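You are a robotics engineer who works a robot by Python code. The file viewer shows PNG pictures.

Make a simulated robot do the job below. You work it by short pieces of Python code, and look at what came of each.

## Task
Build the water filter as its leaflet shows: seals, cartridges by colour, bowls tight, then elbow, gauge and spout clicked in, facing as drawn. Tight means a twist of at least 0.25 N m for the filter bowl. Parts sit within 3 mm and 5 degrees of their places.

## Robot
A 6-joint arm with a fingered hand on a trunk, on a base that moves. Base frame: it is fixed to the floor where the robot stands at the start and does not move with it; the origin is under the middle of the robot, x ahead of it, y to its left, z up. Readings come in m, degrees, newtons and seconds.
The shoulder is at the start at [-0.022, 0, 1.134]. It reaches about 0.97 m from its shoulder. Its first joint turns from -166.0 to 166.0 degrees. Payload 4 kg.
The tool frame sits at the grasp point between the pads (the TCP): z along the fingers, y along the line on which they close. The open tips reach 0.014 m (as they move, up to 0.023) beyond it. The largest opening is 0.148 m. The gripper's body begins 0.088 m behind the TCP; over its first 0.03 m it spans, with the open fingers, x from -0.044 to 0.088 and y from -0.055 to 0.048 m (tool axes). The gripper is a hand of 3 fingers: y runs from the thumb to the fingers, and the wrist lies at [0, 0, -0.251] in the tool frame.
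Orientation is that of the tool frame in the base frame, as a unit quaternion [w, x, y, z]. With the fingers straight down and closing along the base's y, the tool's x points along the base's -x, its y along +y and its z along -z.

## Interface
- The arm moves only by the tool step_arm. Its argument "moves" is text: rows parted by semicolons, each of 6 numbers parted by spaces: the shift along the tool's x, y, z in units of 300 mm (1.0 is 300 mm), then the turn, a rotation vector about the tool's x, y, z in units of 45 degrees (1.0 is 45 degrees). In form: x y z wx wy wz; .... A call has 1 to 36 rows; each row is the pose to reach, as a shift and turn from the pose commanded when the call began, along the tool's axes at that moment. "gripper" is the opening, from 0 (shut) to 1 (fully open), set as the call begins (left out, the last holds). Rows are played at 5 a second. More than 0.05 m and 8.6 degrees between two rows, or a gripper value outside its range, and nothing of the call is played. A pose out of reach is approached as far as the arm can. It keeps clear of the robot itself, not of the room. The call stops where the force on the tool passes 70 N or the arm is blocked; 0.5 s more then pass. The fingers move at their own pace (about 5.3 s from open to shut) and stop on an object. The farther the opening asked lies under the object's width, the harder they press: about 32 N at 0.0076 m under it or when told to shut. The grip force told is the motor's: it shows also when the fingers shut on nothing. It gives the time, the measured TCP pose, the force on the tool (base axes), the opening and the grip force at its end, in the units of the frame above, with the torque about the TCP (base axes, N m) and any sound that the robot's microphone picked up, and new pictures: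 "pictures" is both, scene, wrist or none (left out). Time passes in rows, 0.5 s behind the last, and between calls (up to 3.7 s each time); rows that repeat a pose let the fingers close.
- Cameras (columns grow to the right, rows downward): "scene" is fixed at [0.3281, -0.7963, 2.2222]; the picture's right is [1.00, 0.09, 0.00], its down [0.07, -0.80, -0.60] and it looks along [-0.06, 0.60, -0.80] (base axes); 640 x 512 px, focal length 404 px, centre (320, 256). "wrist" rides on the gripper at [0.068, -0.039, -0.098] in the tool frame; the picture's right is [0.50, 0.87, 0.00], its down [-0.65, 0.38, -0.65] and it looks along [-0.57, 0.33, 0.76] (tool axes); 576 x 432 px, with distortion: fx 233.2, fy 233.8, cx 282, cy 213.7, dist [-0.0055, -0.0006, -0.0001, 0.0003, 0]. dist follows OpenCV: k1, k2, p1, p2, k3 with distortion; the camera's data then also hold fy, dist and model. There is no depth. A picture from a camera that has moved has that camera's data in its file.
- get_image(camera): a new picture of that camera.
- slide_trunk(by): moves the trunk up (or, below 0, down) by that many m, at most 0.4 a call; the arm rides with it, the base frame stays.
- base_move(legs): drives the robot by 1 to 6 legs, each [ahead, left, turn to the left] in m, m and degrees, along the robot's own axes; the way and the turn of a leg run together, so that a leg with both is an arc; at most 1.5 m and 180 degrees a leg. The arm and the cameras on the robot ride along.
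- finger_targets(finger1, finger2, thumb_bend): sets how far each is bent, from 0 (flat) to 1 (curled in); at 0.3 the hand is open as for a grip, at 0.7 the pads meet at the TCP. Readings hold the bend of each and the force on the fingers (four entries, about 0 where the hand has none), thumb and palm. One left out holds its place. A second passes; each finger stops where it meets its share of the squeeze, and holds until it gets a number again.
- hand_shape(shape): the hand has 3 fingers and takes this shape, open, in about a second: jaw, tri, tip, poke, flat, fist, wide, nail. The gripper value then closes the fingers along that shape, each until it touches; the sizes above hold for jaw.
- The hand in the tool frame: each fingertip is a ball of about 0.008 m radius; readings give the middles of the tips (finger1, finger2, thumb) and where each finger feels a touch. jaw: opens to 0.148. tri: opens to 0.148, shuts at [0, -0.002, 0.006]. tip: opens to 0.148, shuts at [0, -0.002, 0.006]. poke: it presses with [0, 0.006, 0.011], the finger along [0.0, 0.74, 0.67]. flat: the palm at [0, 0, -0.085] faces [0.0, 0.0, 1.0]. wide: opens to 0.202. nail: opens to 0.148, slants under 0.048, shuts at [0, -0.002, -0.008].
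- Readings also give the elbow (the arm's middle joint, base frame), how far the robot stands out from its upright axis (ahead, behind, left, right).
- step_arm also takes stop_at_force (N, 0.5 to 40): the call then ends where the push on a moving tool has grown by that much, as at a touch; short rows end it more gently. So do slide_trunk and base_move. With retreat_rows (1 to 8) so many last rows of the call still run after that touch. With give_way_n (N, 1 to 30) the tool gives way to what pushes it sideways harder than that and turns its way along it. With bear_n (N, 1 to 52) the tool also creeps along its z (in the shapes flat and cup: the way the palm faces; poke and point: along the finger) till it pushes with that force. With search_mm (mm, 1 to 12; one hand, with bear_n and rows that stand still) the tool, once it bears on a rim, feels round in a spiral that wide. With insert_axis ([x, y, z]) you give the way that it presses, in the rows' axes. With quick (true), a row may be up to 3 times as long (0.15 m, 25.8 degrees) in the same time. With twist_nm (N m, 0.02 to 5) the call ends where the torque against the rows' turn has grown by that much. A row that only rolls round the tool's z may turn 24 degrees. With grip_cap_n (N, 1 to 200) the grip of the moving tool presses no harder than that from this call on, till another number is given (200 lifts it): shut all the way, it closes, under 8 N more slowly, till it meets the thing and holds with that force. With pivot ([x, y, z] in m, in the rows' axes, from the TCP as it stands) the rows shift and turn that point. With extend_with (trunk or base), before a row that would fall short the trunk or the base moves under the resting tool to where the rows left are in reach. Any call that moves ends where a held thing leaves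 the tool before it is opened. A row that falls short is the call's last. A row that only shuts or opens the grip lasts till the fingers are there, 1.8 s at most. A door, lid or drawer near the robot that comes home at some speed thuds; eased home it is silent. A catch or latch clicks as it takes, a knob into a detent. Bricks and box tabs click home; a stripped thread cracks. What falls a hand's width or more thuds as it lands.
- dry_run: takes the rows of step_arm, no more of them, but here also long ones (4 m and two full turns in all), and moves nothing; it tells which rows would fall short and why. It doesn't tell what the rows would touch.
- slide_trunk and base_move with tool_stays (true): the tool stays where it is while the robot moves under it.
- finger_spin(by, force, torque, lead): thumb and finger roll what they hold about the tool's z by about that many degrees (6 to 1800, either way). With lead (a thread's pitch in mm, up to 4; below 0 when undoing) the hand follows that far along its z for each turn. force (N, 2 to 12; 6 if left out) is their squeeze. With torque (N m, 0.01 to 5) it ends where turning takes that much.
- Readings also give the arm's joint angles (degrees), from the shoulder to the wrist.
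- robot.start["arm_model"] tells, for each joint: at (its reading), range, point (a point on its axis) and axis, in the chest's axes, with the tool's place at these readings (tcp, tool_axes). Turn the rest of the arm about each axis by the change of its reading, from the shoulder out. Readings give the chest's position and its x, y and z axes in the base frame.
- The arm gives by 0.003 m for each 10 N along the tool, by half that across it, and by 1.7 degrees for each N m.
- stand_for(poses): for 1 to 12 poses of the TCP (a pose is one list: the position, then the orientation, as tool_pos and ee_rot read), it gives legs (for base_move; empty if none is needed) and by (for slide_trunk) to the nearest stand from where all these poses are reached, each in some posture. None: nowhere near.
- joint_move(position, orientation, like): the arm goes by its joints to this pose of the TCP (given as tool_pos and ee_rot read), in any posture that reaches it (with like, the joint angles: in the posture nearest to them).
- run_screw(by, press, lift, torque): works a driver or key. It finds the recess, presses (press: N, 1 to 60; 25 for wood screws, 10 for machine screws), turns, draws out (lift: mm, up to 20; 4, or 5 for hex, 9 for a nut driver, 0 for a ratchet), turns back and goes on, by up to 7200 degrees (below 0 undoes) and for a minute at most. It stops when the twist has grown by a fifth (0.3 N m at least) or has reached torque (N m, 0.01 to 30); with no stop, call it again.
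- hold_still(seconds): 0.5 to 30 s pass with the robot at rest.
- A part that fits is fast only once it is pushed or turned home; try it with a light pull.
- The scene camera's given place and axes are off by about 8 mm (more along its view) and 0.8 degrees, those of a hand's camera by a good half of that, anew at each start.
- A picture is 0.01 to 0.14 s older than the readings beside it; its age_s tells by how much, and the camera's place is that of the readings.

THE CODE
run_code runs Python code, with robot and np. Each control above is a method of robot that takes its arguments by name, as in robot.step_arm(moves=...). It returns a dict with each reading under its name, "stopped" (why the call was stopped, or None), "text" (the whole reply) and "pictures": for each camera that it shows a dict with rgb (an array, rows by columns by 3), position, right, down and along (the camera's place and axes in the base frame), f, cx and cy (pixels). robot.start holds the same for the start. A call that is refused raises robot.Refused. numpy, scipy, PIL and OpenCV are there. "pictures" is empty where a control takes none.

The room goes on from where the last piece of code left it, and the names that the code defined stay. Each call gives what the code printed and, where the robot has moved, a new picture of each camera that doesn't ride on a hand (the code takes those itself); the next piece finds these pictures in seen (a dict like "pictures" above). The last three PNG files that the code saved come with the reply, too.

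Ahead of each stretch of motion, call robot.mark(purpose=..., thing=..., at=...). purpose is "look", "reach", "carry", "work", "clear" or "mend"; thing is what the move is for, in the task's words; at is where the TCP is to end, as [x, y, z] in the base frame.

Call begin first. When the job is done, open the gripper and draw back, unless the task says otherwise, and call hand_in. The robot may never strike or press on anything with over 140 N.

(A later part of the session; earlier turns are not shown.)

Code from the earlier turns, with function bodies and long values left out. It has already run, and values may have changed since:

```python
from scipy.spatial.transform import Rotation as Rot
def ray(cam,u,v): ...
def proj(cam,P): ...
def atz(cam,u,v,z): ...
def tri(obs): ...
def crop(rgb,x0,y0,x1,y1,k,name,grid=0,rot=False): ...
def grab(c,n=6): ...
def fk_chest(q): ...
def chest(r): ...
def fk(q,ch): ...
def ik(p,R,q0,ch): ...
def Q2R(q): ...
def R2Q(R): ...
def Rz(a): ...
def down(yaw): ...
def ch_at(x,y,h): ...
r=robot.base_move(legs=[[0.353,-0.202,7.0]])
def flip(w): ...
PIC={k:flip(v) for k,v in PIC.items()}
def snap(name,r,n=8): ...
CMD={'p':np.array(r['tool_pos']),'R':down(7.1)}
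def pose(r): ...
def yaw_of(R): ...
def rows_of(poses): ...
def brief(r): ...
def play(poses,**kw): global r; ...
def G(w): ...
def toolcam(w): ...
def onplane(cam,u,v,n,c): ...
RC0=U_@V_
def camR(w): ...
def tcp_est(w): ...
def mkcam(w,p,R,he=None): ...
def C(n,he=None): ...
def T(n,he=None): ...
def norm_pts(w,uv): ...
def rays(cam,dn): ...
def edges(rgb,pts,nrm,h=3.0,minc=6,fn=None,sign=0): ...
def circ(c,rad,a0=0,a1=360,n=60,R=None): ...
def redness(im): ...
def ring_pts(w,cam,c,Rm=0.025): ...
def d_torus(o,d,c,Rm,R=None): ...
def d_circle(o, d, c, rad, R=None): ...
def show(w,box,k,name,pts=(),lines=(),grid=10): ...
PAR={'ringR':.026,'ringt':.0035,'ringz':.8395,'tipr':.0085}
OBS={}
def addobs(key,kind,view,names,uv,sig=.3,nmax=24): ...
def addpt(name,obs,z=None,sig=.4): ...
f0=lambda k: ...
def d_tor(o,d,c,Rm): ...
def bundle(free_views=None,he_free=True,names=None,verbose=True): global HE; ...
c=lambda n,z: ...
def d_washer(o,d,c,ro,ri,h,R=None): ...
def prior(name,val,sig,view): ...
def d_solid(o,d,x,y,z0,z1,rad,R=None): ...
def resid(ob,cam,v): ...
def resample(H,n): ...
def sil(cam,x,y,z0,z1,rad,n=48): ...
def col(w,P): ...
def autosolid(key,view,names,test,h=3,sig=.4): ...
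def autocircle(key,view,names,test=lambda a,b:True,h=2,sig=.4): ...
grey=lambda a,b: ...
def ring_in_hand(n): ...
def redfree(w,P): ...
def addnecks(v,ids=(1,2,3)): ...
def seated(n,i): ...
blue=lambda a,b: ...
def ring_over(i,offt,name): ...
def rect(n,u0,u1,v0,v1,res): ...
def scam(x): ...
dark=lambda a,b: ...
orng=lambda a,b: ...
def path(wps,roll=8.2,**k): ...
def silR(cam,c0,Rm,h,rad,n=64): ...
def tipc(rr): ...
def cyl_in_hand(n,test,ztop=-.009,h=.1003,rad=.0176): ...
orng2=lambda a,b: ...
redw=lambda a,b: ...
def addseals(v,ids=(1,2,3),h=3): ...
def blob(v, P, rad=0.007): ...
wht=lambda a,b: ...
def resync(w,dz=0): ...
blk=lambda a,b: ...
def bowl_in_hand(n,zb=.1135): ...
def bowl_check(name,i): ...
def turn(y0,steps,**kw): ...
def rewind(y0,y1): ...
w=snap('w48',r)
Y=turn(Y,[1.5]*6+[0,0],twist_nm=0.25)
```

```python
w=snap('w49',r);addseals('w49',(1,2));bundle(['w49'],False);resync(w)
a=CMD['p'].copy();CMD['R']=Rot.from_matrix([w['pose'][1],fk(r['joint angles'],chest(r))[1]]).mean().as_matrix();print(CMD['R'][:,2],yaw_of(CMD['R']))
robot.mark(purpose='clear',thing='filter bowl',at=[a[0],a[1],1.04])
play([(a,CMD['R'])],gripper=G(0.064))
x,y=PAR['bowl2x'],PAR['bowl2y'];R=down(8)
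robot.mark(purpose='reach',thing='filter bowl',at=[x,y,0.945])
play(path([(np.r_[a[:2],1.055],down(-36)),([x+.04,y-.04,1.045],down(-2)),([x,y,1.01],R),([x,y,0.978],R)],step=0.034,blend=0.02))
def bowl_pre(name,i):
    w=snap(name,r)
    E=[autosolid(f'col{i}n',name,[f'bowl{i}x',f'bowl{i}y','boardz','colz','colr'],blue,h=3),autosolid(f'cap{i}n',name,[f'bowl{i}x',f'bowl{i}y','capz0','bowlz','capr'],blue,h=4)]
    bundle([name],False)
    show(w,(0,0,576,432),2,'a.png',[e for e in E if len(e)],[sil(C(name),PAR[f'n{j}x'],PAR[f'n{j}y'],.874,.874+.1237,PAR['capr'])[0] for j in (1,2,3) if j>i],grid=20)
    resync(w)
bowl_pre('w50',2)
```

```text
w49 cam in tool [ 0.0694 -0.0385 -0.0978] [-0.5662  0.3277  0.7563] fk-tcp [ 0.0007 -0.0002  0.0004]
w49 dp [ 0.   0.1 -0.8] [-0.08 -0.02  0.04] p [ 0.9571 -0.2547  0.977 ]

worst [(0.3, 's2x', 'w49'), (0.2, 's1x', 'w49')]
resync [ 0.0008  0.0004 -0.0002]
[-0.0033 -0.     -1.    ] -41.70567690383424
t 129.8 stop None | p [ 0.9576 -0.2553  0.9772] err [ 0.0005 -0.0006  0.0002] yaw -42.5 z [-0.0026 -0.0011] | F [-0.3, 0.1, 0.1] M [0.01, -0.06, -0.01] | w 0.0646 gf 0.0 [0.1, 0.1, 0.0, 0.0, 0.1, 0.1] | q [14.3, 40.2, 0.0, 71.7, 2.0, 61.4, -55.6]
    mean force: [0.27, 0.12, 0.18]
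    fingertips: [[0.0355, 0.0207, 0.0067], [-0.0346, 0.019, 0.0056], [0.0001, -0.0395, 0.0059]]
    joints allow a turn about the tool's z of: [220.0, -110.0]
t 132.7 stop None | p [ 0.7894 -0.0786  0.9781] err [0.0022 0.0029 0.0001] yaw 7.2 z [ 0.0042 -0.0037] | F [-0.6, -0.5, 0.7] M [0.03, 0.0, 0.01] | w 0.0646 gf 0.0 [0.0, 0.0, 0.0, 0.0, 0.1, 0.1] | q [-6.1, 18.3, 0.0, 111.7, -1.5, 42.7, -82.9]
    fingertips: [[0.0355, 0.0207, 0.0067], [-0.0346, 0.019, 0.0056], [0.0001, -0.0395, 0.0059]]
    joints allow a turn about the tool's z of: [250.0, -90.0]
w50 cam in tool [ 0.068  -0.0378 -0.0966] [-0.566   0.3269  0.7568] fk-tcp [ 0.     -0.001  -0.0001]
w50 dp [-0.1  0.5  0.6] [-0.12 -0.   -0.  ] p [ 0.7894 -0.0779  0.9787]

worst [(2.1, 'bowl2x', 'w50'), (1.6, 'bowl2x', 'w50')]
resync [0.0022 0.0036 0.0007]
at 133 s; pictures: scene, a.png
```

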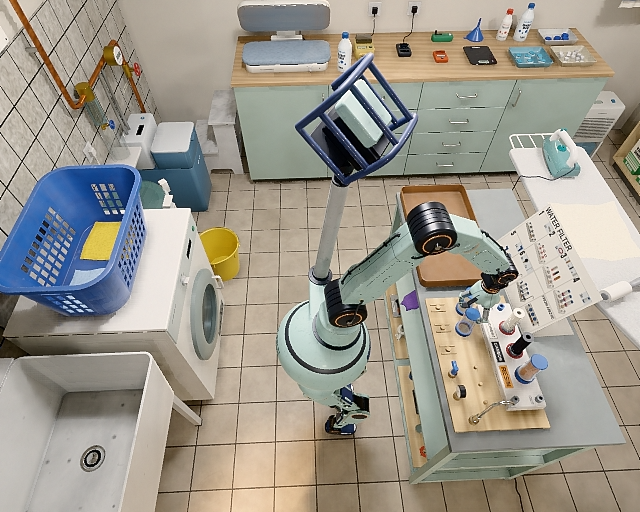

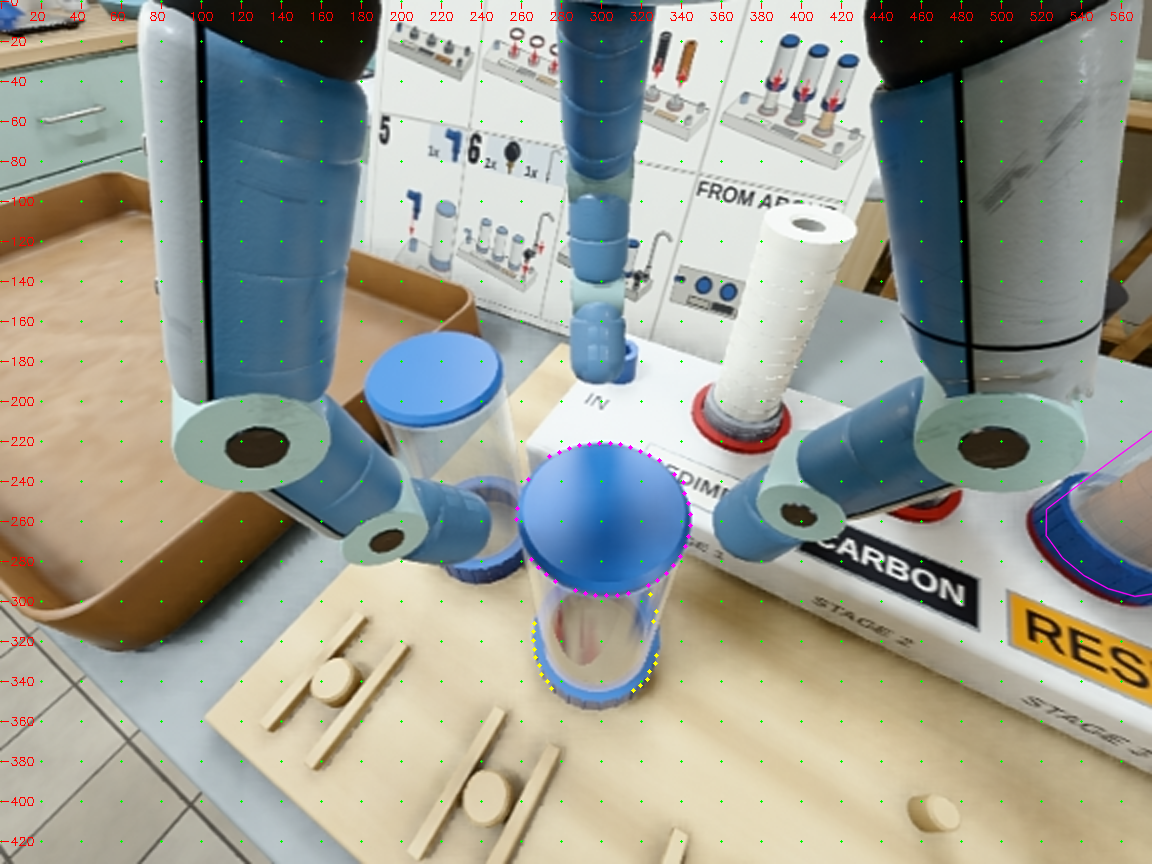

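```python
def resyncR(w):
    Rs=[pose(w['r'])[1],camR(w)@RC0.T,fk(w['r']['joint angles'],chest(w['r']))[1]]
    print([(R_[:2,2].round(4),round(float(yaw_of(R_)),2)) for R_ in Rs]);CMD['R']=Rot.from_matrix(Rs).mean().as_matrix()
resyncR(PIC['w50'])
def bowl_take(i,Rg,y_end,name):
    x,y=PAR[f'bowl{i}x'],PAR[f'bowl{i}y']
    play([([x,y,z],Rg) for z in (.972,.960,.950,.945)])
    assert not r['stopped'] and abs(r['wrist_force'][2])<2.5 and max(r['finger forces'])<.5
    play([(CMD['p'],Rg)]*3,gripper=0)
    assert .043<r['grip_width']<.05
    R=down(y_end);n=c(f'n{i}','neckz')-R@np.r_[tipc(r),0];a=CMD['p'].copy();y0=yaw_of(Rg)
    robot.mark(purpose='carry',thing='filter bowl',at=[n[0],n[1],0.994])
    play(path([(np.r_[a[:2],0.99],down(y0+2)),(np.r_[a[:2]*.72+n[:2]*.28,1.135],down(y0+.55*(y_end-y0))),(np.r_[n[:2],1.135],down(y_end-2)),(np.r_[n[:2],1.11],R)],step=0.032,blend=0.022))
    return bowl_check(name,i)
e=bowl_take(2,down(8),60,'w51');R=down(60)
```

```text
[(array([ 0.0042, -0.0037]), 7.22), (array([ 0.0032, -0.0037]), 7.22), (array([ 0.0049, -0.0035]), 7.21)]
t 133.7 stop None | p [ 0.787  -0.0827  0.9443] err [-0.0002 -0.0012 -0.0007] yaw 7.8 z [-0.0043  0.0037] | F [0.4, 0.1, -0.6] M [0.0, -0.02, -0.01] | w 0.0646 gf 0.1 [0.0, 0.1, 0.1, 0.0, 0.0, 0.0] | q [-5.2, 21.8, 0.0, 112.9, -0.5, 38.4, -85.1]
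    fingertips: [[0.0355, 0.0207, 0.0067], [-0.0346, 0.019, 0.0056], [0.0001, -0.0395, 0.0059]]
    joints allow a turn about the tool's z of: [250.0, -80.0]
t 135.5 stop None | p [ 0.7871 -0.0826  0.9445] err [-0.0001 -0.0011 -0.0005] yaw 7.8 z [-0.0023  0.0039] | F [0.4, -0.2, 0.1] M [0.01, -0.04, 0.0] | w 0.0474 gf 15.8 [13.9, 13.7, 0.1, 0.0, 13.2, 0.1] | q [-5.2, 21.8, 0.0, 113.0, -0.5, 38.3, -85.0]
    mean force: [-0.12, 0.02, 0.24]
    fingertips: [[0.027, 0.0153, 0.0046], [-0.0255, 0.015, 0.0045], [0.0003, -0.03, 0.0055]]
    touch: [[0.023, 0.0113, 0.0047], [-0.0209, 0.0125, 0.0057], [-0.0004, -0.0253, 0.0049]]
    joints allow a turn about the tool's z of: [250.0, -80.0]
t 138.6 stop None | p [ 0.9453 -0.1688  1.1098] err [ 0.0004 -0.002  -0.0002] yaw 59.8 z [-0.0027  0.0007] | F [0.8, -0.2, -0.3] M [-0.01, -0.02, 0.02] | w 0.0474 gf 15.6 [14.0, 14.0, 0.0, 0.0, 12.9, 0.1] | q [6.3, 31.0, 0.0, 65.6, 0.8, 76.6, -149.0]
    fingertips: [[0.027, 0.0153, 0.0046], [-0.0255, 0.015, 0.0045], [0.0003, -0.03, 0.0055]]
    touch: [[0.0227, 0.0121, 0.0046], [-0.0215, 0.013, 0.0056], [-0.0012, -0.0251, 0.0047]]
    joints allow a turn about the tool's z of: [320.0, -20.0]
w51 cam in tool [ 0.0672 -0.0395 -0.0965] [-0.5661  0.3258  0.7573] fk-tcp [ 0.0009 -0.0009  0.    ]
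tips [0.0008 0.0002] bottom [-0.0006  0.0005  0.1111] top [ 0.0017 -0.     -0.0126] tilt [-0.2326 -1.0268] [48, 29] 0.27
w51 dp [-0.7 -0.5  0.1] [-0.07  0.1   0.  ] p [ 0.9455 -0.1692  1.1098]

worst [(0.3, 's2x', 'w51')]
bottom-neck [ 0.0005 -0.0012  0.1143] top-neck [ 0.0004 -0.0032  0.238 ] tcp-neck [ 0.0012 -0.0018  0.2254]
at 139 s; pictures: scene, a.png
```

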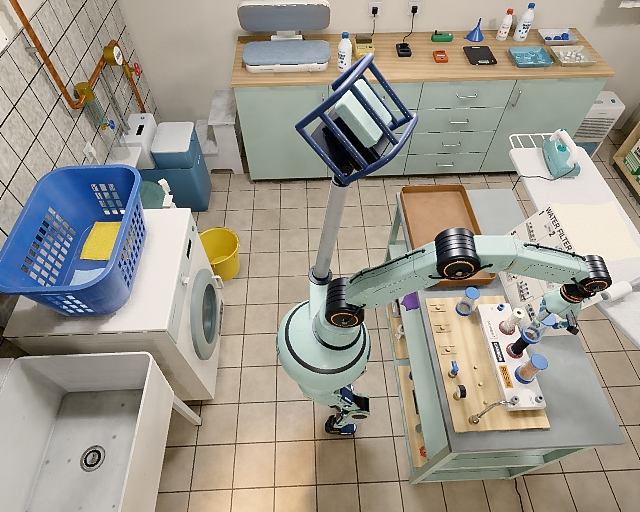

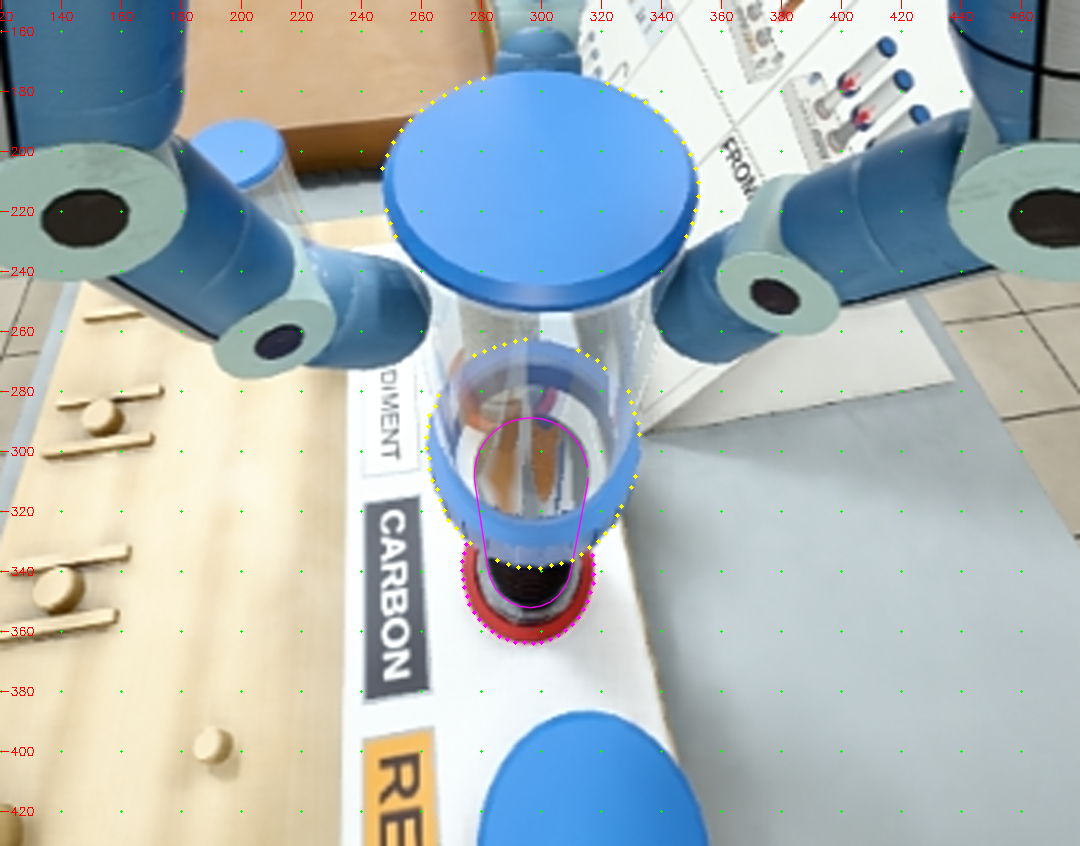

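```python
def bowl_down(i,e,n1_,n2_):
    p=CMD['p']-[e[0],e[1],0]
    play([(np.r_[p[:2],z],R) for z in (1.104,1.095,1.083,1.066,1.048,1.03,1.015,1.007,1.003)])
    e=bowl_check(n1_,i)
    assert np.linalg.norm(e[:2])<.003 and not r['stopped']
    p=CMD['p']-[e[0],e[1],0]
    play([(np.r_[p[:2],z],R) for z in (1.000,.997,.994,.991,.988)],stop_at_force=5)
    return bowl_check(n2_,i)
e=bowl_down(2,e,'w52','w53')
```

```text
t 140.7 stop None | p [ 0.9438 -0.1669  1.0018] err [-0.0006 -0.0013 -0.0012] yaw 59.8 z [-0.0035 -0.002 ] | F [-0.4, 0.4, -0.8] M [0.02, -0.01, 0.02] | w 0.0474 gf 16.4 [14.2, 14.7, 0.0, 0.0, 12.3, 0.0] | q [5.9, 35.7, 0.0, 75.6, 0.8, 61.9, -148.9]
    fingertips: [[0.0261, 0.0157, 0.0054], [-0.0255, 0.015, 0.0045], [0.0003, -0.03, 0.0055]]
    touch: [[0.0231, 0.0121, 0.0046], [-0.0212, 0.0146, 0.0053], [-0.001, -0.0252, 0.0047]]
    joints allow a turn about the tool's z of: [320.0, -20.0]
w52 cam in tool [ 0.067  -0.0392 -0.0956] [-0.5679  0.3271  0.7553] fk-tcp [ 0.001  -0.0002 -0.0005]
tips [0.0005 0.    ] bottom [-0.0011  0.0008  0.1126] top [-0.0008  0.0013 -0.0111] tilt [ 0.2214 -0.1295] [29, 50] 0.33
w52 dp [ 0.2 -0.6 -0.1] [-0.04 -0.01  0.  ] p [ 0.9447 -0.1672  1.0012]

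worst [(0.5, 's2x', 'w52')]
bottom-neck [-0.0002  0.0014  0.0042] top-neck [-0.0003  0.0016  0.1279] tcp-neck [0.0004 0.0002 0.1168]
t 142.2 stop stopped in row 5: the force on the tool changed by as much as was asked; the commanded pose now lies on the row's line, as far along as the tool got | p [ 0.945  -0.1678  0.9946] err [ 0.0004 -0.0009  0.0066] yaw 59.7 z [-0.0017 -0.001 ] | F [-0.3, -0.5, 0.9] M [0.03, 0.05, -0.02] | w 0.0475 gf 15.8 [15.3, 15.5, 0.1, 0.0, 12.8, 0.1] | q [6.0, 36.1, 0.0, 76.0, 0.8, 61.0, -148.9]
    fingertips: [[0.0261, 0.0157, 0.0054], [-0.0255, 0.015, 0.0045], [0.0, -0.0291, 0.0057]]
    touch: [[0.0222, 0.0112, 0.0045], [-0.0214, 0.0139, 0.0055], [-0.0009, -0.0241, 0.0051]]
    joints allow a turn about the tool's z of: [320.0, -20.0]
    stopped in row 5: the force on the tool changed by as much as was asked; the commanded pose now lies on the row's line, as far along as the tool got
w53 cam in tool [ 0.0681 -0.0391 -0.0975] [-0.5668  0.327   0.7562] fk-tcp [-0.     -0.0004  0.0004]
tips [0.0005 0.0006] bottom [-0.0006  0.0009  0.1115] top [ 0.0009  0.0006 -0.0123] tilt [-0.1311 -0.7047] [39, 32] 0.27
bottom-neck [ 0.0004  0.0003 -0.0008] top-neck [ 0.0001 -0.001   0.1229] tcp-neck [ 0.0011 -0.0006  0.1106]
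at 142 s; pictures: scene, a.png
```

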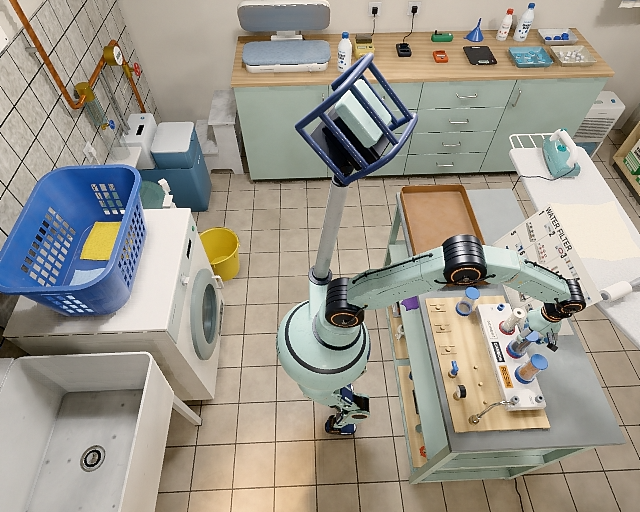

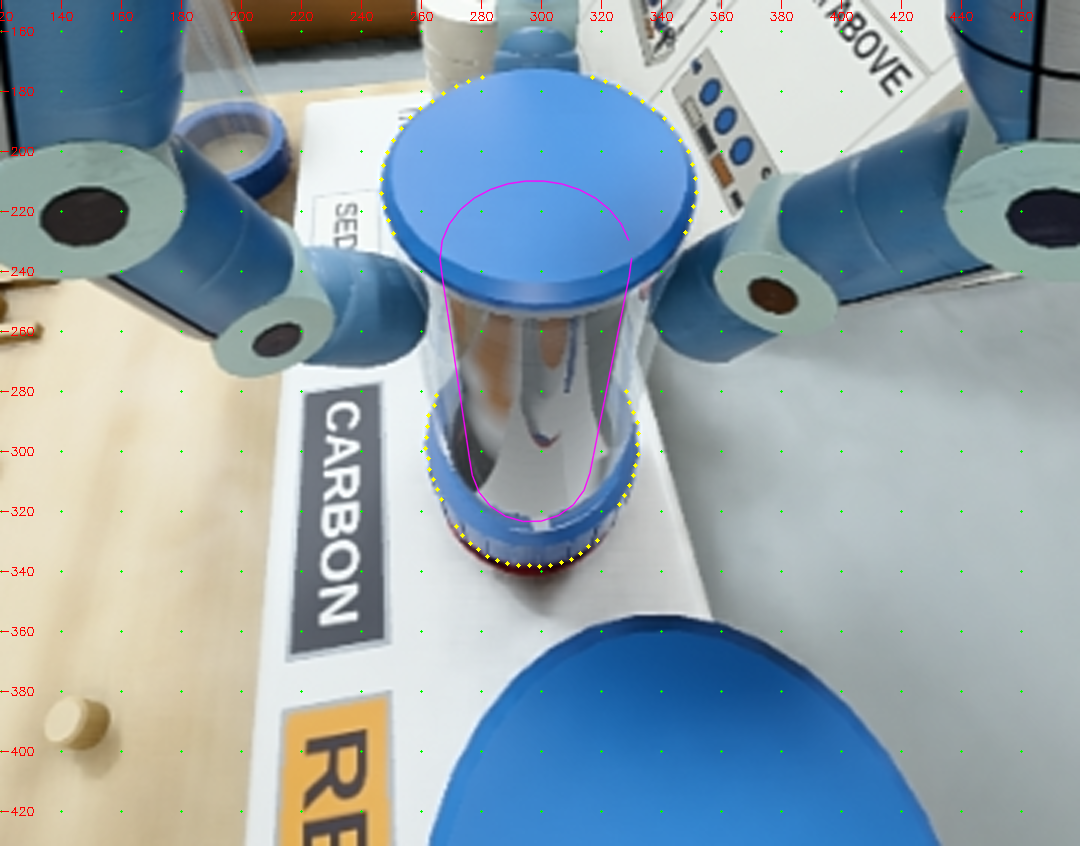

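```python
resync(PIC['w53']);CMD['p'][2]=r['tool_pos'][2]
robot.mark(purpose='work',thing='filter bowl',at=[PAR['n2x'],PAR['n2y'],0.987])
def rewind(y0,y1):
    p=CMD['p'].copy();n=int(np.ceil((y1-y0-8)/23))+1;wt=np.array([.8]+[1]*(n-2)+[.5]);ys=np.r_[y0+8,y0+8+np.cumsum(wt)/wt.sum()*(y1-y0-8)]
    play([(p,down(y0))]+[(p+[0,0,.0035],down(a_)) for a_ in ys],gripper=G(0.057))
    assert not r['stopped']
    play([(CMD['p'],down(y1))]*2,gripper=0);CMD['p'][2]=r['tool_pos'][2]
    return y1
def stroke(total,v=20):
    n=int(np.ceil(total/v))+1;wt=np.array([.3,.7]+[1]*(n-3)+[.7,.3]);return list(wt/wt.sum()*total)
Y=turn(60,stroke(314),bear_n=5,twist_nm=0.2)
w=snap('w54',r);b,_,_=bowl_in_hand('w54');print('bottom z',tcp_est(w)[0][2]-b[2])
```

```text
resync [ 0.0008 -0.0011  0.0071]
t 146.5 stop None | p [ 0.9448 -0.168   0.9916] err [-0.0006 -0.     -0.003 ] yaw 105.7 z [-0.002  0.004] | F [1.2, 2.4, 2.1] M [0.02, -0.03, 0.05] | w 0.0478 gf 16.4 [13.8, 15.5, 0.0, 0.0, 13.3, 0.0] | q [6.2, 36.3, 0.0, 76.2, 1.2, 60.6, 164.7]
    fingertips: [[0.0262, 0.0157, 0.0053], [-0.0272, 0.0144, 0.0047], [0.0008, -0.03, 0.0051]]
    touch: [[0.0226, 0.0112, 0.0054], [-0.0212, 0.0128, 0.0048], [-0.0006, -0.0254, 0.0048]]
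    joints allow a turn about the tool's z of: [0.0, -330.0]
w54 cam in tool [ 0.067  -0.0383 -0.0971] [-0.5662  0.3261  0.7569] fk-tcp [-0.     -0.0007  0.0003]
tips [-0.0001  0.0004] bottom [-0.0003  0.0007  0.1119] top [-0.0012  0.0011 -0.0118] tilt [0.1827 0.4003] [33, 44] 0.34
bottom z 0.8799070826449293
at 146 s; pictures: scene
```

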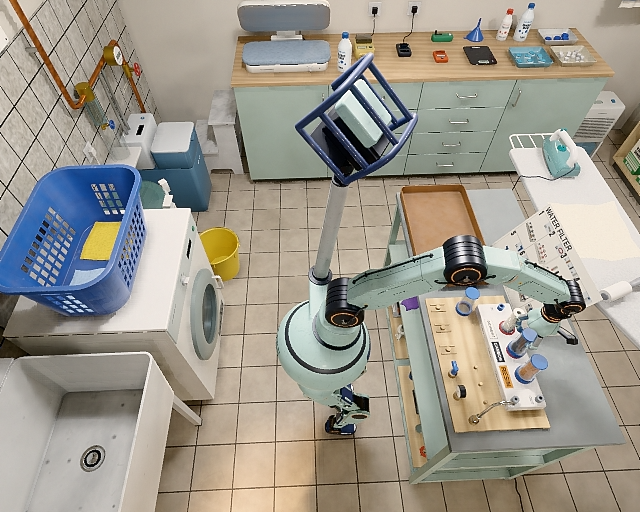

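```python
Y=rewind(Y,76);Y=turn(Y,stroke(330),bear_n=5,twist_nm=0.2);assert not r['stopped']
Y=rewind(Y,76);Y=turn(Y,stroke(330,18),bear_n=5,twist_nm=0.2);assert not r['stopped']
w=snap('w55',r);b,_,_=bowl_in_hand('w55');print('bottom z',tcp_est(w)[0][2]-b[2])
Y=rewind(Y,76);Y=turn(Y,[6,12,14,14,12,10,8]+[6]*26,bear_n=4,twist_nm=0.17);print(Y)
w=snap('w56',r);b,_,_=bowl_in_hand('w56');print('bottom z',tcp_est(w)[0][2]-b[2]);crop(w['rgb'],0,0,576,432,2,'a.png',20)
```

```text
t 150.9 stop None | p [ 0.9445 -0.1685  0.9939] err [-0.0009 -0.0005 -0.0006] yaw 76.2 z [-0.004   0.0019] | F [-0.7, -0.7, 0.3] M [-0.01, -0.01, -0.04] | w 0.0587 gf 0.1 [0.0, 0.1, 0.0, 0.1, 0.1, 0.0] | q [6.1, 36.2, 0.0, 75.9, 1.0, 61.1, -165.6]
    fingertips: [[0.0319, 0.0201, 0.006], [-0.0302, 0.0182, 0.0066], [-0.0001, -0.0368, 0.0058]]
    joints allow a turn about the tool's z of: [330.0, 0.0]
t 152.3 stop None | p [ 0.9442 -0.1684  0.9937] err [-0.0012 -0.0004 -0.0008] yaw 76.0 z [-0.004   0.0019] | F [-1.3, 0.7, -0.7] M [0.0, -0.02, -0.07] | w 0.0469 gf 16.0 [13.1, 13.5, 0.1, 0.0, 12.1, 0.1] | q [6.1, 36.2, 0.0, 76.0, 1.0, 61.0, -165.4]
    mean force: [-0.58, 0.18, 0.13]
    fingertips: [[0.0261, 0.0148, 0.0047], [-0.026, 0.0152, 0.0061], [0.0, -0.0306, 0.0045]]
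    touch: [[0.0215, 0.012, 0.0054], [-0.0221, 0.0131, 0.0068], [-0.0013, -0.0255, 0.0043]]
    joints allow a turn about the tool's z of: [330.0, 0.0]
t 156.6 stop None | p [ 0.9438 -0.1679  0.991 ] err [-0.0016  0.0001 -0.0027] yaw 105.8 z [-0.002  0.004] | F [0.5, 0.4, 3.5] M [-0.06, -0.03, 0.05] | w 0.0473 gf 16.2 [13.3, 15.0, 0.1, 0.0, 13.9, 0.1] | q [6.1, 36.3, 0.0, 76.3, 1.2, 60.4, 164.7]
    fingertips: [[0.0261, 0.0148, 0.0047], [-0.0257, 0.0146, 0.0049], [0.0, -0.0306, 0.0045]]
    touch: [[0.0221, 0.0125, 0.0054], [-0.0221, 0.0138, 0.0049], [-0.0005, -0.0255, 0.0051]]
    joints allow a turn about the tool's z of: [0.0, -330.0]
t 161.2 stop None | p [ 0.9444 -0.1688  0.9914] err [-0.001  -0.0008 -0.002 ] yaw 75.9 z [-0.0025  0.0032] | F [0.0, -0.4, 0.0] M [0.02, 0.0, -0.02] | w 0.0564 gf 0.0 [0.0, 0.0, 0.0, 0.0, 0.0, 0.0] | q [6.1, 36.2, 0.0, 76.4, 1.0, 60.5, -165.4]
    fingertips: [[0.0326, 0.0174, 0.0056], [-0.0314, 0.0177, 0.0053], [0.0007, -0.0365, 0.0062]]
    joints allow a turn about the tool's z of: [330.0, 0.0]
t 162.4 stop None | p [ 0.9445 -0.1689  0.9909] err [-0.0009 -0.0009 -0.0025] yaw 75.9 z [-0.0025  0.0032] | F [0.9, 0.3, 0.3] M [-0.01, 0.0, -0.04] | w 0.0445 gf 15.9 [13.5, 13.9, 0.1, 0.1, 14.1, 0.1] | q [6.1, 36.3, 0.0, 76.4, 1.0, 60.4, -165.3]
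    mean force: [0.33, 0.06, -0.09]
    fingertips: [[0.0256, 0.0145, 0.0064], [-0.0263, 0.0147, 0.0064], [0.001, -0.0292, 0.0065]]
    touch: [[0.0222, 0.0116, 0.0069], [-0.0223, 0.0129, 0.0061], [-0.0009, -0.024, 0.0059]]
    joints allow a turn about the tool's z of: [330.0, 0.0]
t 167.0 stop None | p [ 0.9448 -0.1681  0.9848] err [-0.0006 -0.0001 -0.0061] yaw 106.1 z [-0.0004  0.0028] | F [1.6, -0.3, 5.4] M [-0.03, -0.02, 0.06] | w 0.0461 gf 16.1 [14.6, 14.7, 0.0, 0.0, 15.3, 0.0] | q [6.1, 36.6, 0.0, 76.6, 1.1, 59.9, 164.4]
    fingertips: [[0.0271, 0.0146, 0.0047], [-0.0263, 0.0147, 0.0064], [-0.0004, -0.0298, 0.0053]]
    touch: [[0.0225, 0.012, 0.0045], [-0.0221, 0.0132, 0.0056], [-0.0011, -0.0249, 0.005]]
    joints allow a turn about the tool's z of: [0.0, -330.0]
w55 cam in tool [ 0.0663 -0.0394 -0.0994] [-0.5651  0.3266  0.7577] fk-tcp [-0.0006 -0.0002  0.002 ]
tips [0.0004 0.0004] bottom [-0.0008  0.0006  0.1118] top [ 0.0001  0.     -0.0119] tilt [-0.2361 -0.3992] [30, 31] 0.29
bottom z 0.8743591086130473
t 171.9 stop None | p [ 0.9443 -0.1677  0.9883] err [-0.0011  0.0003  0.0016] yaw 76.4 z [-0.0069  0.0022] | F [0.0, 0.2, -0.5] M [0.01, -0.03, -0.02] | w 0.057 gf 0.1 [0.1, 0.1, 0.0, 0.0, 0.0, 0.0] | q [6.1, 36.6, 0.0, 76.3, 1.0, 60.4, -165.8]
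    fingertips: [[0.0312, 0.0186, 0.0058], [-0.0307, 0.0179, 0.0055], [-0.0004, -0.0376, 0.0057]]
    joints allow a turn about the tool's z of: [330.0, 0.0]
t 173.1 stop None | p [ 0.9442 -0.1678  0.9878] err [-0.0012  0.0002  0.0011] yaw 76.2 z [-0.0065  0.0051] | F [0.0, 0.6, -0.1] M [0.03, 0.04, -0.06] | w 0.0465 gf 16.0 [13.1, 14.4, 0.0, 0.0, 13.3, 0.1] | q [6.2, 36.6, 0.0, 76.4, 1.1, 60.3, -165.6]
    mean force: [0.1, 0.38, 0.05]
    fingertips: [[0.0244, 0.0144, 0.0051], [-0.027, 0.0144, 0.0061], [0.0004, -0.0291, 0.0052]]
    touch: [[0.0217, 0.0119, 0.0054], [-0.0217, 0.0136, 0.0062], [-0.0006, -0.0253, 0.0048]]
    joints allow a turn about the tool's z of: [330.0, 0.0]
t 177.0 stop stopped in row 17: the torque grew by the amount asked; the commanded pose is now the measured one | p [ 0.944  -0.1667  0.9865] err [-0.0014  0.0013 -0.0013] yaw -50.7 z [0.0008 0.0063] | F [-1.3, 2.3, 0.6] M [0.06, 0.04, 0.09] | w 0.0472 gf 15.6 [13.6, 14.5, 0.0, 0.0, 14.2, 0.0] | q [6.2, 36.4, 0.0, 77.0, 1.4, 59.5, -39.0]
    fingertips: [[0.0255, 0.0144, 0.0055], [-0.0262, 0.0148, 0.0045], [0.0004, -0.0291, 0.0052]]
    touch: [[0.0223, 0.0123, 0.0049], [-0.0213, 0.0128, 0.0054], [-0.0012, -0.0246, 0.0051]]
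    joints allow a turn about the tool's z of: [210.0, -130.0]
    stopped in row 17: the torque grew by the amount asked; the commanded pose is now the measured one
-50.671126185731964
w56 cam in tool [ 0.0682 -0.0402 -0.0971] [-0.5667  0.3268  0.7563] fk-tcp [-0.0002 -0.0015 -0.0002]
tips [-0.0005  0.0004] bottom [-0.0017  0.      0.1134] top [-0.0018  0.0008 -0.0103] tilt [0.3437 0.0057] [26, 21] 0.31
bottom z 0.873303920245419
at 177 s; pictures: scene, a.png
```

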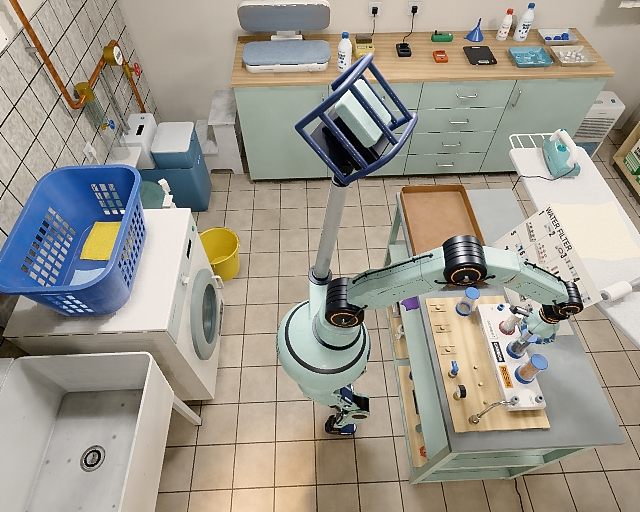

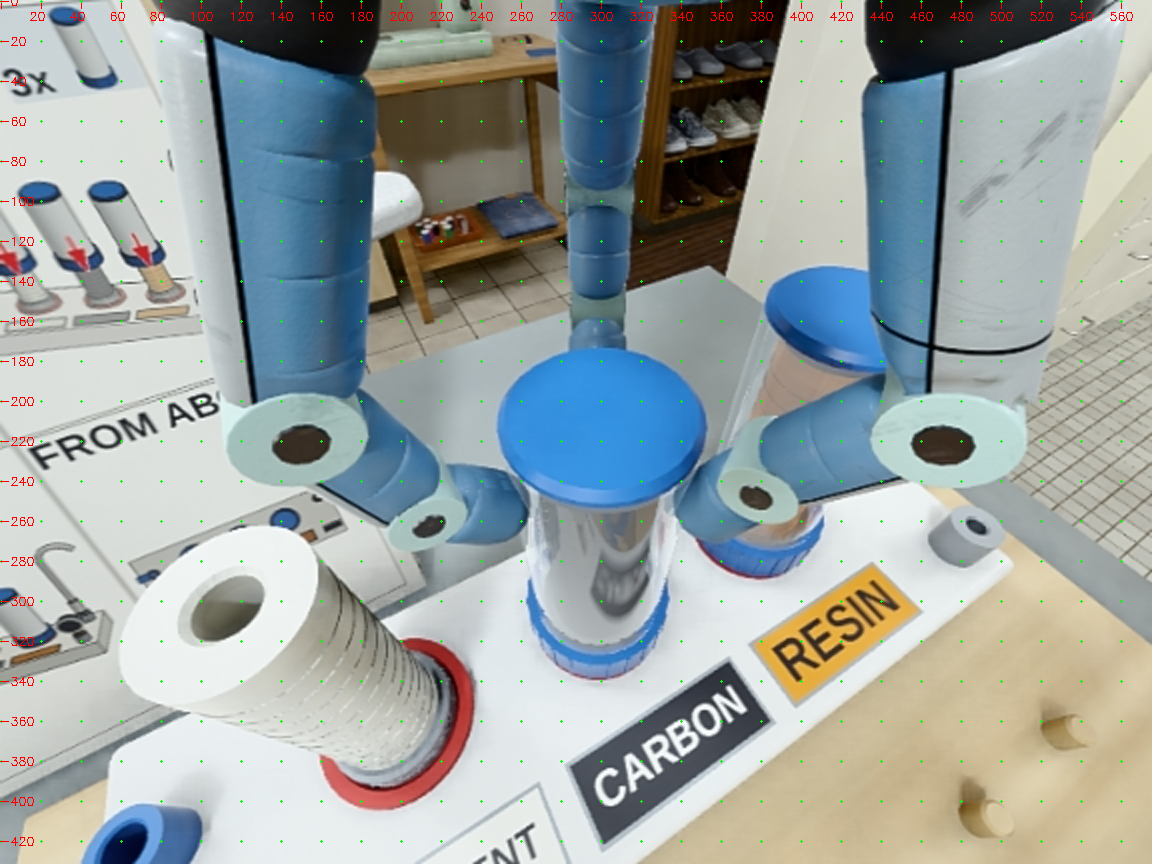

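```python
Y=turn(Y,[1.5]*9+[0,0],twist_nm=0.33)
print(Y)
```

```text
t 179.2 stop stopped in row 5: the torque grew by the amount asked; the commanded pose is now the measured one | p [ 0.9441 -0.1667  0.9866] err [-0.0013  0.0013  0.0003] yaw -55.8 z [0.0002 0.0089] | F [0.2, 0.9, 0.3] M [0.02, 0.01, 0.42] | w 0.047 gf 16.1 [14.1, 13.6, 0.1, 0.0, 13.5, 0.0] | q [6.2, 36.5, 0.0, 76.8, 1.4, 59.7, -33.8]
    fingertips: [[0.026, 0.0141, 0.0048], [-0.0261, 0.0152, 0.0058], [0.0004, -0.0291, 0.0052]]
    touch: [[0.0217, 0.0111, 0.0043], [-0.0212, 0.0143, 0.0058], [0.0004, -0.0248, 0.0043]]
    joints allow a turn about the tool's z of: [200.0, -140.0]
    stopped in row 5: the torque grew by the amount asked; the commanded pose is now the measured one
-55.79562550901976
at 179 s; pictures: scene
```

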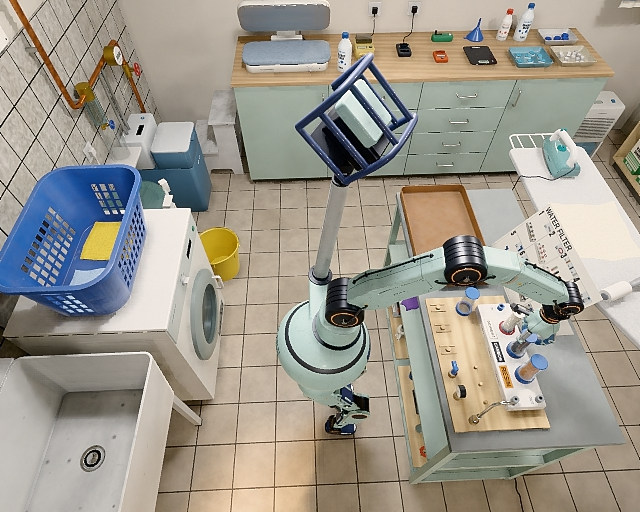

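```python
a=CMD['p'].copy()
robot.mark(purpose='clear',thing='filter bowl',at=[a[0],a[1],1.05])
play([(a,CMD['R'])],gripper=G(0.064))
w=snap('w57',r);addseals('w57',(1,));bundle(['w57'],False);resync(w);resyncR(w);a=CMD['p'].copy()
x,y=PAR['bowl1x'],PAR['bowl1y'];R=down(10)
robot.mark(purpose='reach',thing='filter bowl',at=[x,y,0.945])
play(path([(np.r_[a[:2],1.06],down(-46)),([x+.04,y-.04,1.045],down(-2)),([x,y,1.01],R),([x,y,0.978],R)],step=0.034,blend=0.02))
bowl_pre('w58',1)
```

```text
t 180.2 stop None | p [ 0.9442 -0.1669  0.9865] err [-0.0012  0.0011 -0.    ] yaw -56.6 z [-0.0015  0.0099] | F [0.1, 0.7, -0.1] M [-0.01, 0.02, -0.01] | w 0.0655 gf 0.1 [0.0, 0.0, 0.0, 0.1, 0.0, 0.0] | q [6.2, 36.5, 0.0, 76.8, 1.4, 59.7, -33.1]
    mean force: [-0.17, 0.69, 0.02]
    fingertips: [[0.0351, 0.0208, 0.0067], [-0.0351, 0.0196, 0.0054], [-0.0001, -0.0397, 0.0056]]
    joints allow a turn about the tool's z of: [200.0, -140.0]
w57 cam in tool [ 0.0692 -0.0396 -0.0961] [-0.5661  0.3269  0.7568] fk-tcp [ 0.0003 -0.0015 -0.0002]
w57 dp [ 0.5 -0.5 -0.2] [-0.05 -0.03 -0.02] p [ 0.9438 -0.1674  0.9861]

worst [(0.2, 's1x', 'w57')]
resync [-0.0016  0.0006 -0.0004]
[(array([-0.0015,  0.0099]), -56.62), (array([-0.0032,  0.0083]), -56.44), (array([-0.0012,  0.0077]), -56.6)]
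t 183.2 stop None | p [0.7953 0.0045 0.9776] err [-0.0012  0.001  -0.0004] yaw 10.2 z [ 0.0002 -0.002 ] | F [-0.3, 0.5, -0.2] M [0.01, -0.01, -0.02] | w 0.0659 gf 0.1 [0.0, 0.1, 0.1, 0.0, 0.1, 0.1] | q [-15.7, 22.3, 0.0, 104.9, -2.8, 46.0, -75.5]
    fingertips: [[0.0351, 0.0208, 0.0067], [-0.0351, 0.0196, 0.0054], [-0.0001, -0.0397, 0.0056]]
    joints allow a turn about the tool's z of: [240.0, -90.0]
w58 cam in tool [ 0.0684 -0.0391 -0.0971] [-0.5657  0.3266  0.7572] fk-tcp [ 0.0001 -0.0004  0.0011]
w58 dp [0.4 0.5 0.9] [-0.06 -0.02  0.  ] p [0.7956 0.0045 0.9788]

worst [(1.8, 'bowl1x', 'w58'), (0.9, 'bowl1x', 'w58')]
resync [-0.0009  0.001   0.0008]
at 183 s; pictures: scene, a.png
```

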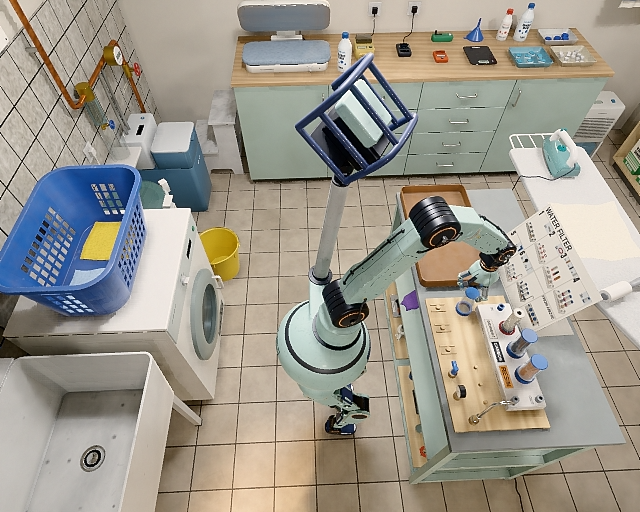

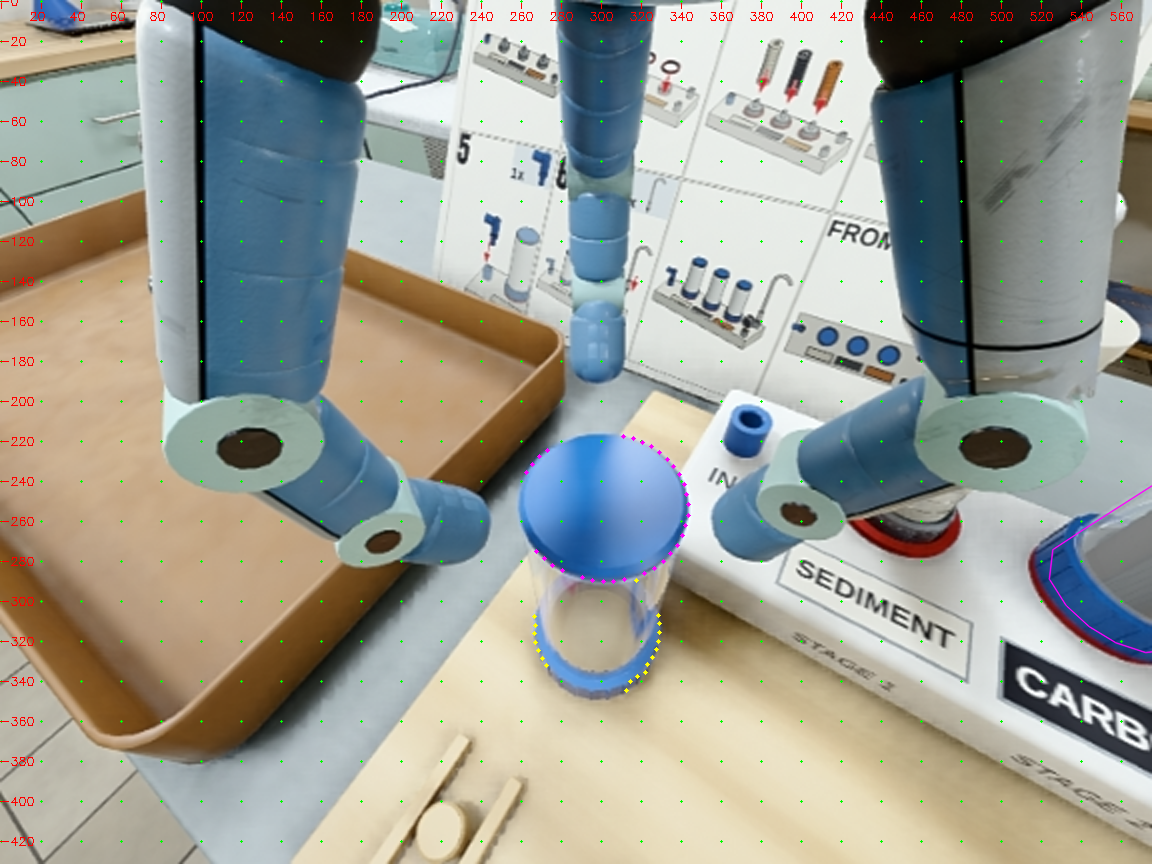

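```python
e=bowl_take(1,down(10),84,'w59');R=down(84)
assert np.linalg.norm(e[:2])<.005
e=bowl_down(1,e,'w60','w61')
```

```text
t 184.3 stop None | p [0.7984 0.0014 0.9431] err [ 0.0019 -0.0021 -0.0019] yaw 10.2 z [ 0.0002 -0.002 ] | F [0.6, -0.6, -0.1] M [0.0, -0.02, -0.04] | w 0.0659 gf 0.0 [0.0, 0.0, 0.0, 0.1, 0.1, 0.0] | q [-15.2, 25.9, 0.0, 105.7, -3.0, 41.6, -75.8]
    fingertips: [[0.0351, 0.0208, 0.0067], [-0.0351, 0.0196, 0.0054], [-0.0001, -0.0397, 0.0056]]
    joints allow a turn about the tool's z of: [240.0, -90.0]
t 186.1 stop None | p [0.7985 0.0014 0.9428] err [ 0.002  -0.0021 -0.0022] yaw 10.2 z [ 0.0002 -0.002 ] | F [-0.2, -1.2, 0.2] M [0.0, -0.04, 0.02] | w 0.0462 gf 16.0 [13.7, 14.2, 0.0, 0.0, 14.1, 0.0] | q [-15.2, 25.9, 0.0, 105.7, -3.0, 41.6, -75.7]
    mean force: [-0.12, 0.1, 0.03]
    fingertips: [[0.027, 0.0162, 0.0054], [-0.0263, 0.0156, 0.0052], [0.0004, -0.029, 0.0049]]
    touch: [[0.022, 0.0144, 0.0049], [-0.0222, 0.0121, 0.0055], [0.0008, -0.0241, 0.0052]]
    joints allow a turn about the tool's z of: [240.0, -90.0]
t 189.3 stop None | p [ 0.9355 -0.0814  1.1092] err [ 0.002  -0.0013 -0.0008] yaw 83.9 z [0. 0.] | F [1.5, -0.2, -1.0] M [-0.02, -0.01, -0.01] | w 0.046 gf 16.0 [14.6, 13.2, 0.1, 0.1, 14.0, 0.0] | q [-2.5, 30.4, 0.0, 66.5, -0.2, 76.0, -164.3]
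    fingertips: [[0.0263, 0.0147, 0.0051], [-0.025, 0.0152, 0.0051], [0.0004, -0.029, 0.0049]]
    touch: [[0.0221, 0.014, 0.0049], [-0.0207, 0.0118, 0.0057], [0.0011, -0.0237, 0.0051]]
    joints allow a turn about the tool's z of: [330.0, 0.0]
w59 cam in tool [ 0.067  -0.0393 -0.0964] [-0.5696  0.3262  0.7545] fk-tcp [ 0.0007 -0.0006  0.001 ]
tips [0.0005 0.0005] bottom [0.001  0.0022 0.112 ] top [ 0.      0.0012 -0.0117] tilt [-0.4748  0.4262] [53, 40] 0.35
w59 dp [-0.3 -0.6  0.1] [-0.08  0.05  0.08] p [ 0.9358 -0.0813  1.1092]

worst [(0.5, 'inx', 'w59'), (0.3, 's1x', 'w59')]
bottom-neck [ 0.0014 -0.0016  0.1128] top-neck [ 0.0025 -0.0008  0.2365] tcp-neck [ 0.0037 -0.0009  0.2248]
t 191.4 stop None | p [ 0.9338 -0.0801  1.002 ] err [ 0.0017 -0.0016 -0.001 ] yaw 83.9 z [0. 0.] | F [0.7, -0.4, -0.7] M [0.0, 0.02, 0.02] | w 0.046 gf 16.1 [14.6, 13.3, 0.0, 0.0, 14.0, 0.0] | q [-2.6, 35.1, 0.0, 76.6, -0.2, 61.2, -164.0]
    fingertips: [[0.0263, 0.0147, 0.0051], [-0.025, 0.0152, 0.0051], [0.0004, -0.029, 0.0049]]
    touch: [[0.0221, 0.0138, 0.0048], [-0.0206, 0.0122, 0.0049], [0.0013, -0.0238, 0.0053]]
    joints allow a turn about the tool's z of: [330.0, 0.0]
w60 cam in tool [ 0.0668 -0.039  -0.0968] [-0.5684  0.3266  0.7552] fk-tcp [ 0.0003 -0.0005 -0.0003]
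tips [0.0005 0.0005] bottom [0.0013 0.0022 0.1121] top [ 0.      0.0012 -0.0116] tilt [-0.4422  0.5866] [20, 41] 0.28
w60 dp [ 0.3 -1.5  4.2] [ 0.03 -0.01  0.16] p [ 0.9346 -0.0809  1.0064]

worst [(2.2, 'inx', 'w60'), (1.0, 's1x', 'w60')]
bottom-neck [ 0.0002 -0.0013  0.0098] top-neck [ 0.0013 -0.0004  0.1335] tcp-neck [ 0.0025 -0.0005  0.1219]
t 192.9 stop stopped in row 5: the force on the tool changed by as much as was asked; the commanded pose now lies on the row's line, as far along as the tool got | p [ 0.9334 -0.0789  0.993 ] err [ 0.0014 -0.0017  0.005 ] yaw 83.8 z [0. 0.] | F [-1.8, -1.3, 0.5] M [-0.04, -0.04, 0.02] | w 0.0455 gf 15.9 [15.6, 14.5, 0.0, 0.0, 14.0, 0.0] | q [-2.7, 35.5, 0.0, 77.2, -0.3, 60.2, -163.8]
    fingertips: [[0.0266, 0.0161, 0.0055], [-0.025, 0.0162, 0.0056], [0.0004, -0.029, 0.0049]]
    touch: [[0.0235, 0.0143, 0.0054], [-0.021, 0.013, 0.0046], [0.0006, -0.0238, 0.0053]]
    joints allow a turn about the tool's z of: [330.0, 0.0]
    stopped in row 5: the force on the tool changed by as much as was asked; the commanded pose now lies on the row's line, as far along as the tool got
w61 cam in tool [ 0.0677 -0.0385 -0.0985] [-0.5662  0.3285  0.756 ] fk-tcp [-0.0004 -0.0011  0.0014]
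tips [0.0008 0.0009] bottom [0.0011 0.0016 0.1119] top [ 0.0004  0.0019 -0.0119] tilt [0.1228 0.305 ] [31, 41] 0.3
bottom-neck [-0.0003  0.0009 -0.0023] top-neck [-0.0005  0.0015  0.1214] tcp-neck [0.0014 0.0018 0.1095]
at 193 s; pictures: scene, a.png
```

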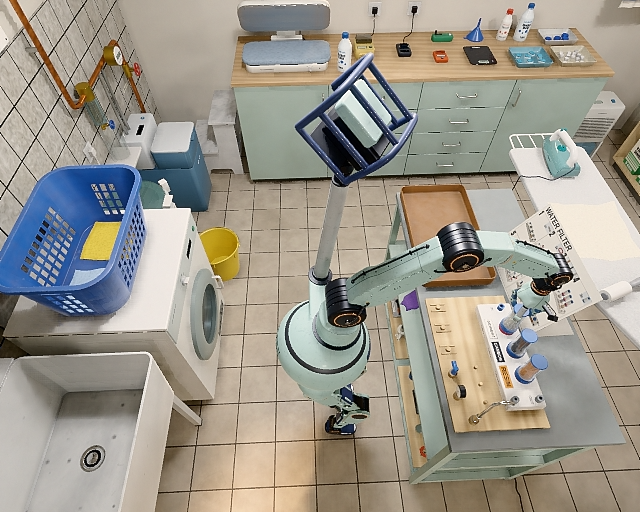

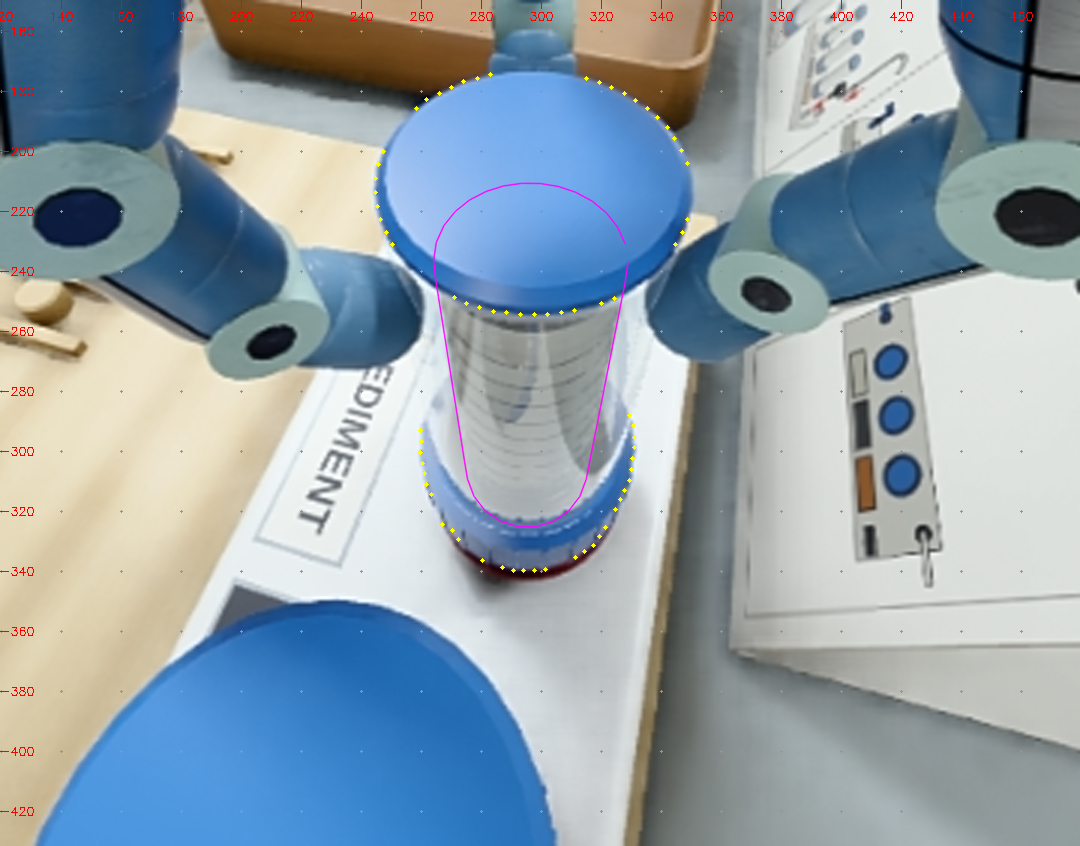

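```python
for k in [('insock','w60'),('seal1','w60')]: OBS.pop(k,None)
PIC['w60'].pop('pose',None)
CMD['p']=np.array([.9333,-.0792,.9935])
robot.mark(purpose='work',thing='filter bowl',at=[PAR['n1x'],PAR['n1y'],0.987])
p=np.array([PAR['n1x'],PAR['n1y'],.9935]);ys=84-np.cumsum(stroke(329))
play([(p,down(a_)) for a_ in ys],bear_n=5,twist_nm=0.2);Y=ys[-1];assert not r['stopped']
CMD['p'][2]=r['tool_pos'][2]-.0003*r['wrist_force'][2]
w=snap('w62',r);b,_,_=bowl_in_hand('w62');print('bottom z',tcp_est(w)[0][2]-b[2],tcp_est(w)[0]-c('n1','neckz'))
crop(w['rgb'],0,0,576,432,2,'a.png',20)
```

```text
t 197.2 stop None | p [ 0.9325 -0.0785  0.9923] err [ 0.0004  0.002  -0.0012] yaw 115.0 z [0.0038 0.0023] | F [-1.3, 1.5, 2.6] M [0.06, -0.02, 0.07] | w 0.046 gf 16.1 [15.6, 14.7, 0.0, 0.0, 14.3, 0.0] | q [-2.7, 35.5, 0.0, 77.7, -0.3, 59.6, 165.0]
    fingertips: [[0.0266, 0.0161, 0.0055], [-0.025, 0.0162, 0.0056], [0.0004, -0.029, 0.0049]]
    touch: [[0.0223, 0.0149, 0.005], [-0.0213, 0.0128, 0.0055], [0.001, -0.025, 0.0052]]
    joints allow a turn about the tool's z of: [0.0, -330.0]
w62 cam in tool [ 0.0678 -0.0386 -0.0968] [-0.5665  0.3264  0.7567] fk-tcp [-0.0002 -0.0012 -0.0007]
tips [0.0008 0.0009] bottom [0.0004 0.0014 0.1118] top [ 0.0001  0.0015 -0.012 ] tilt [0.0618 0.1509] [32, 46] 0.31
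bottom z 0.8806075345685448 [0.0005 0.0023 0.108 ]
at 197 s; pictures: scene, a.png
```

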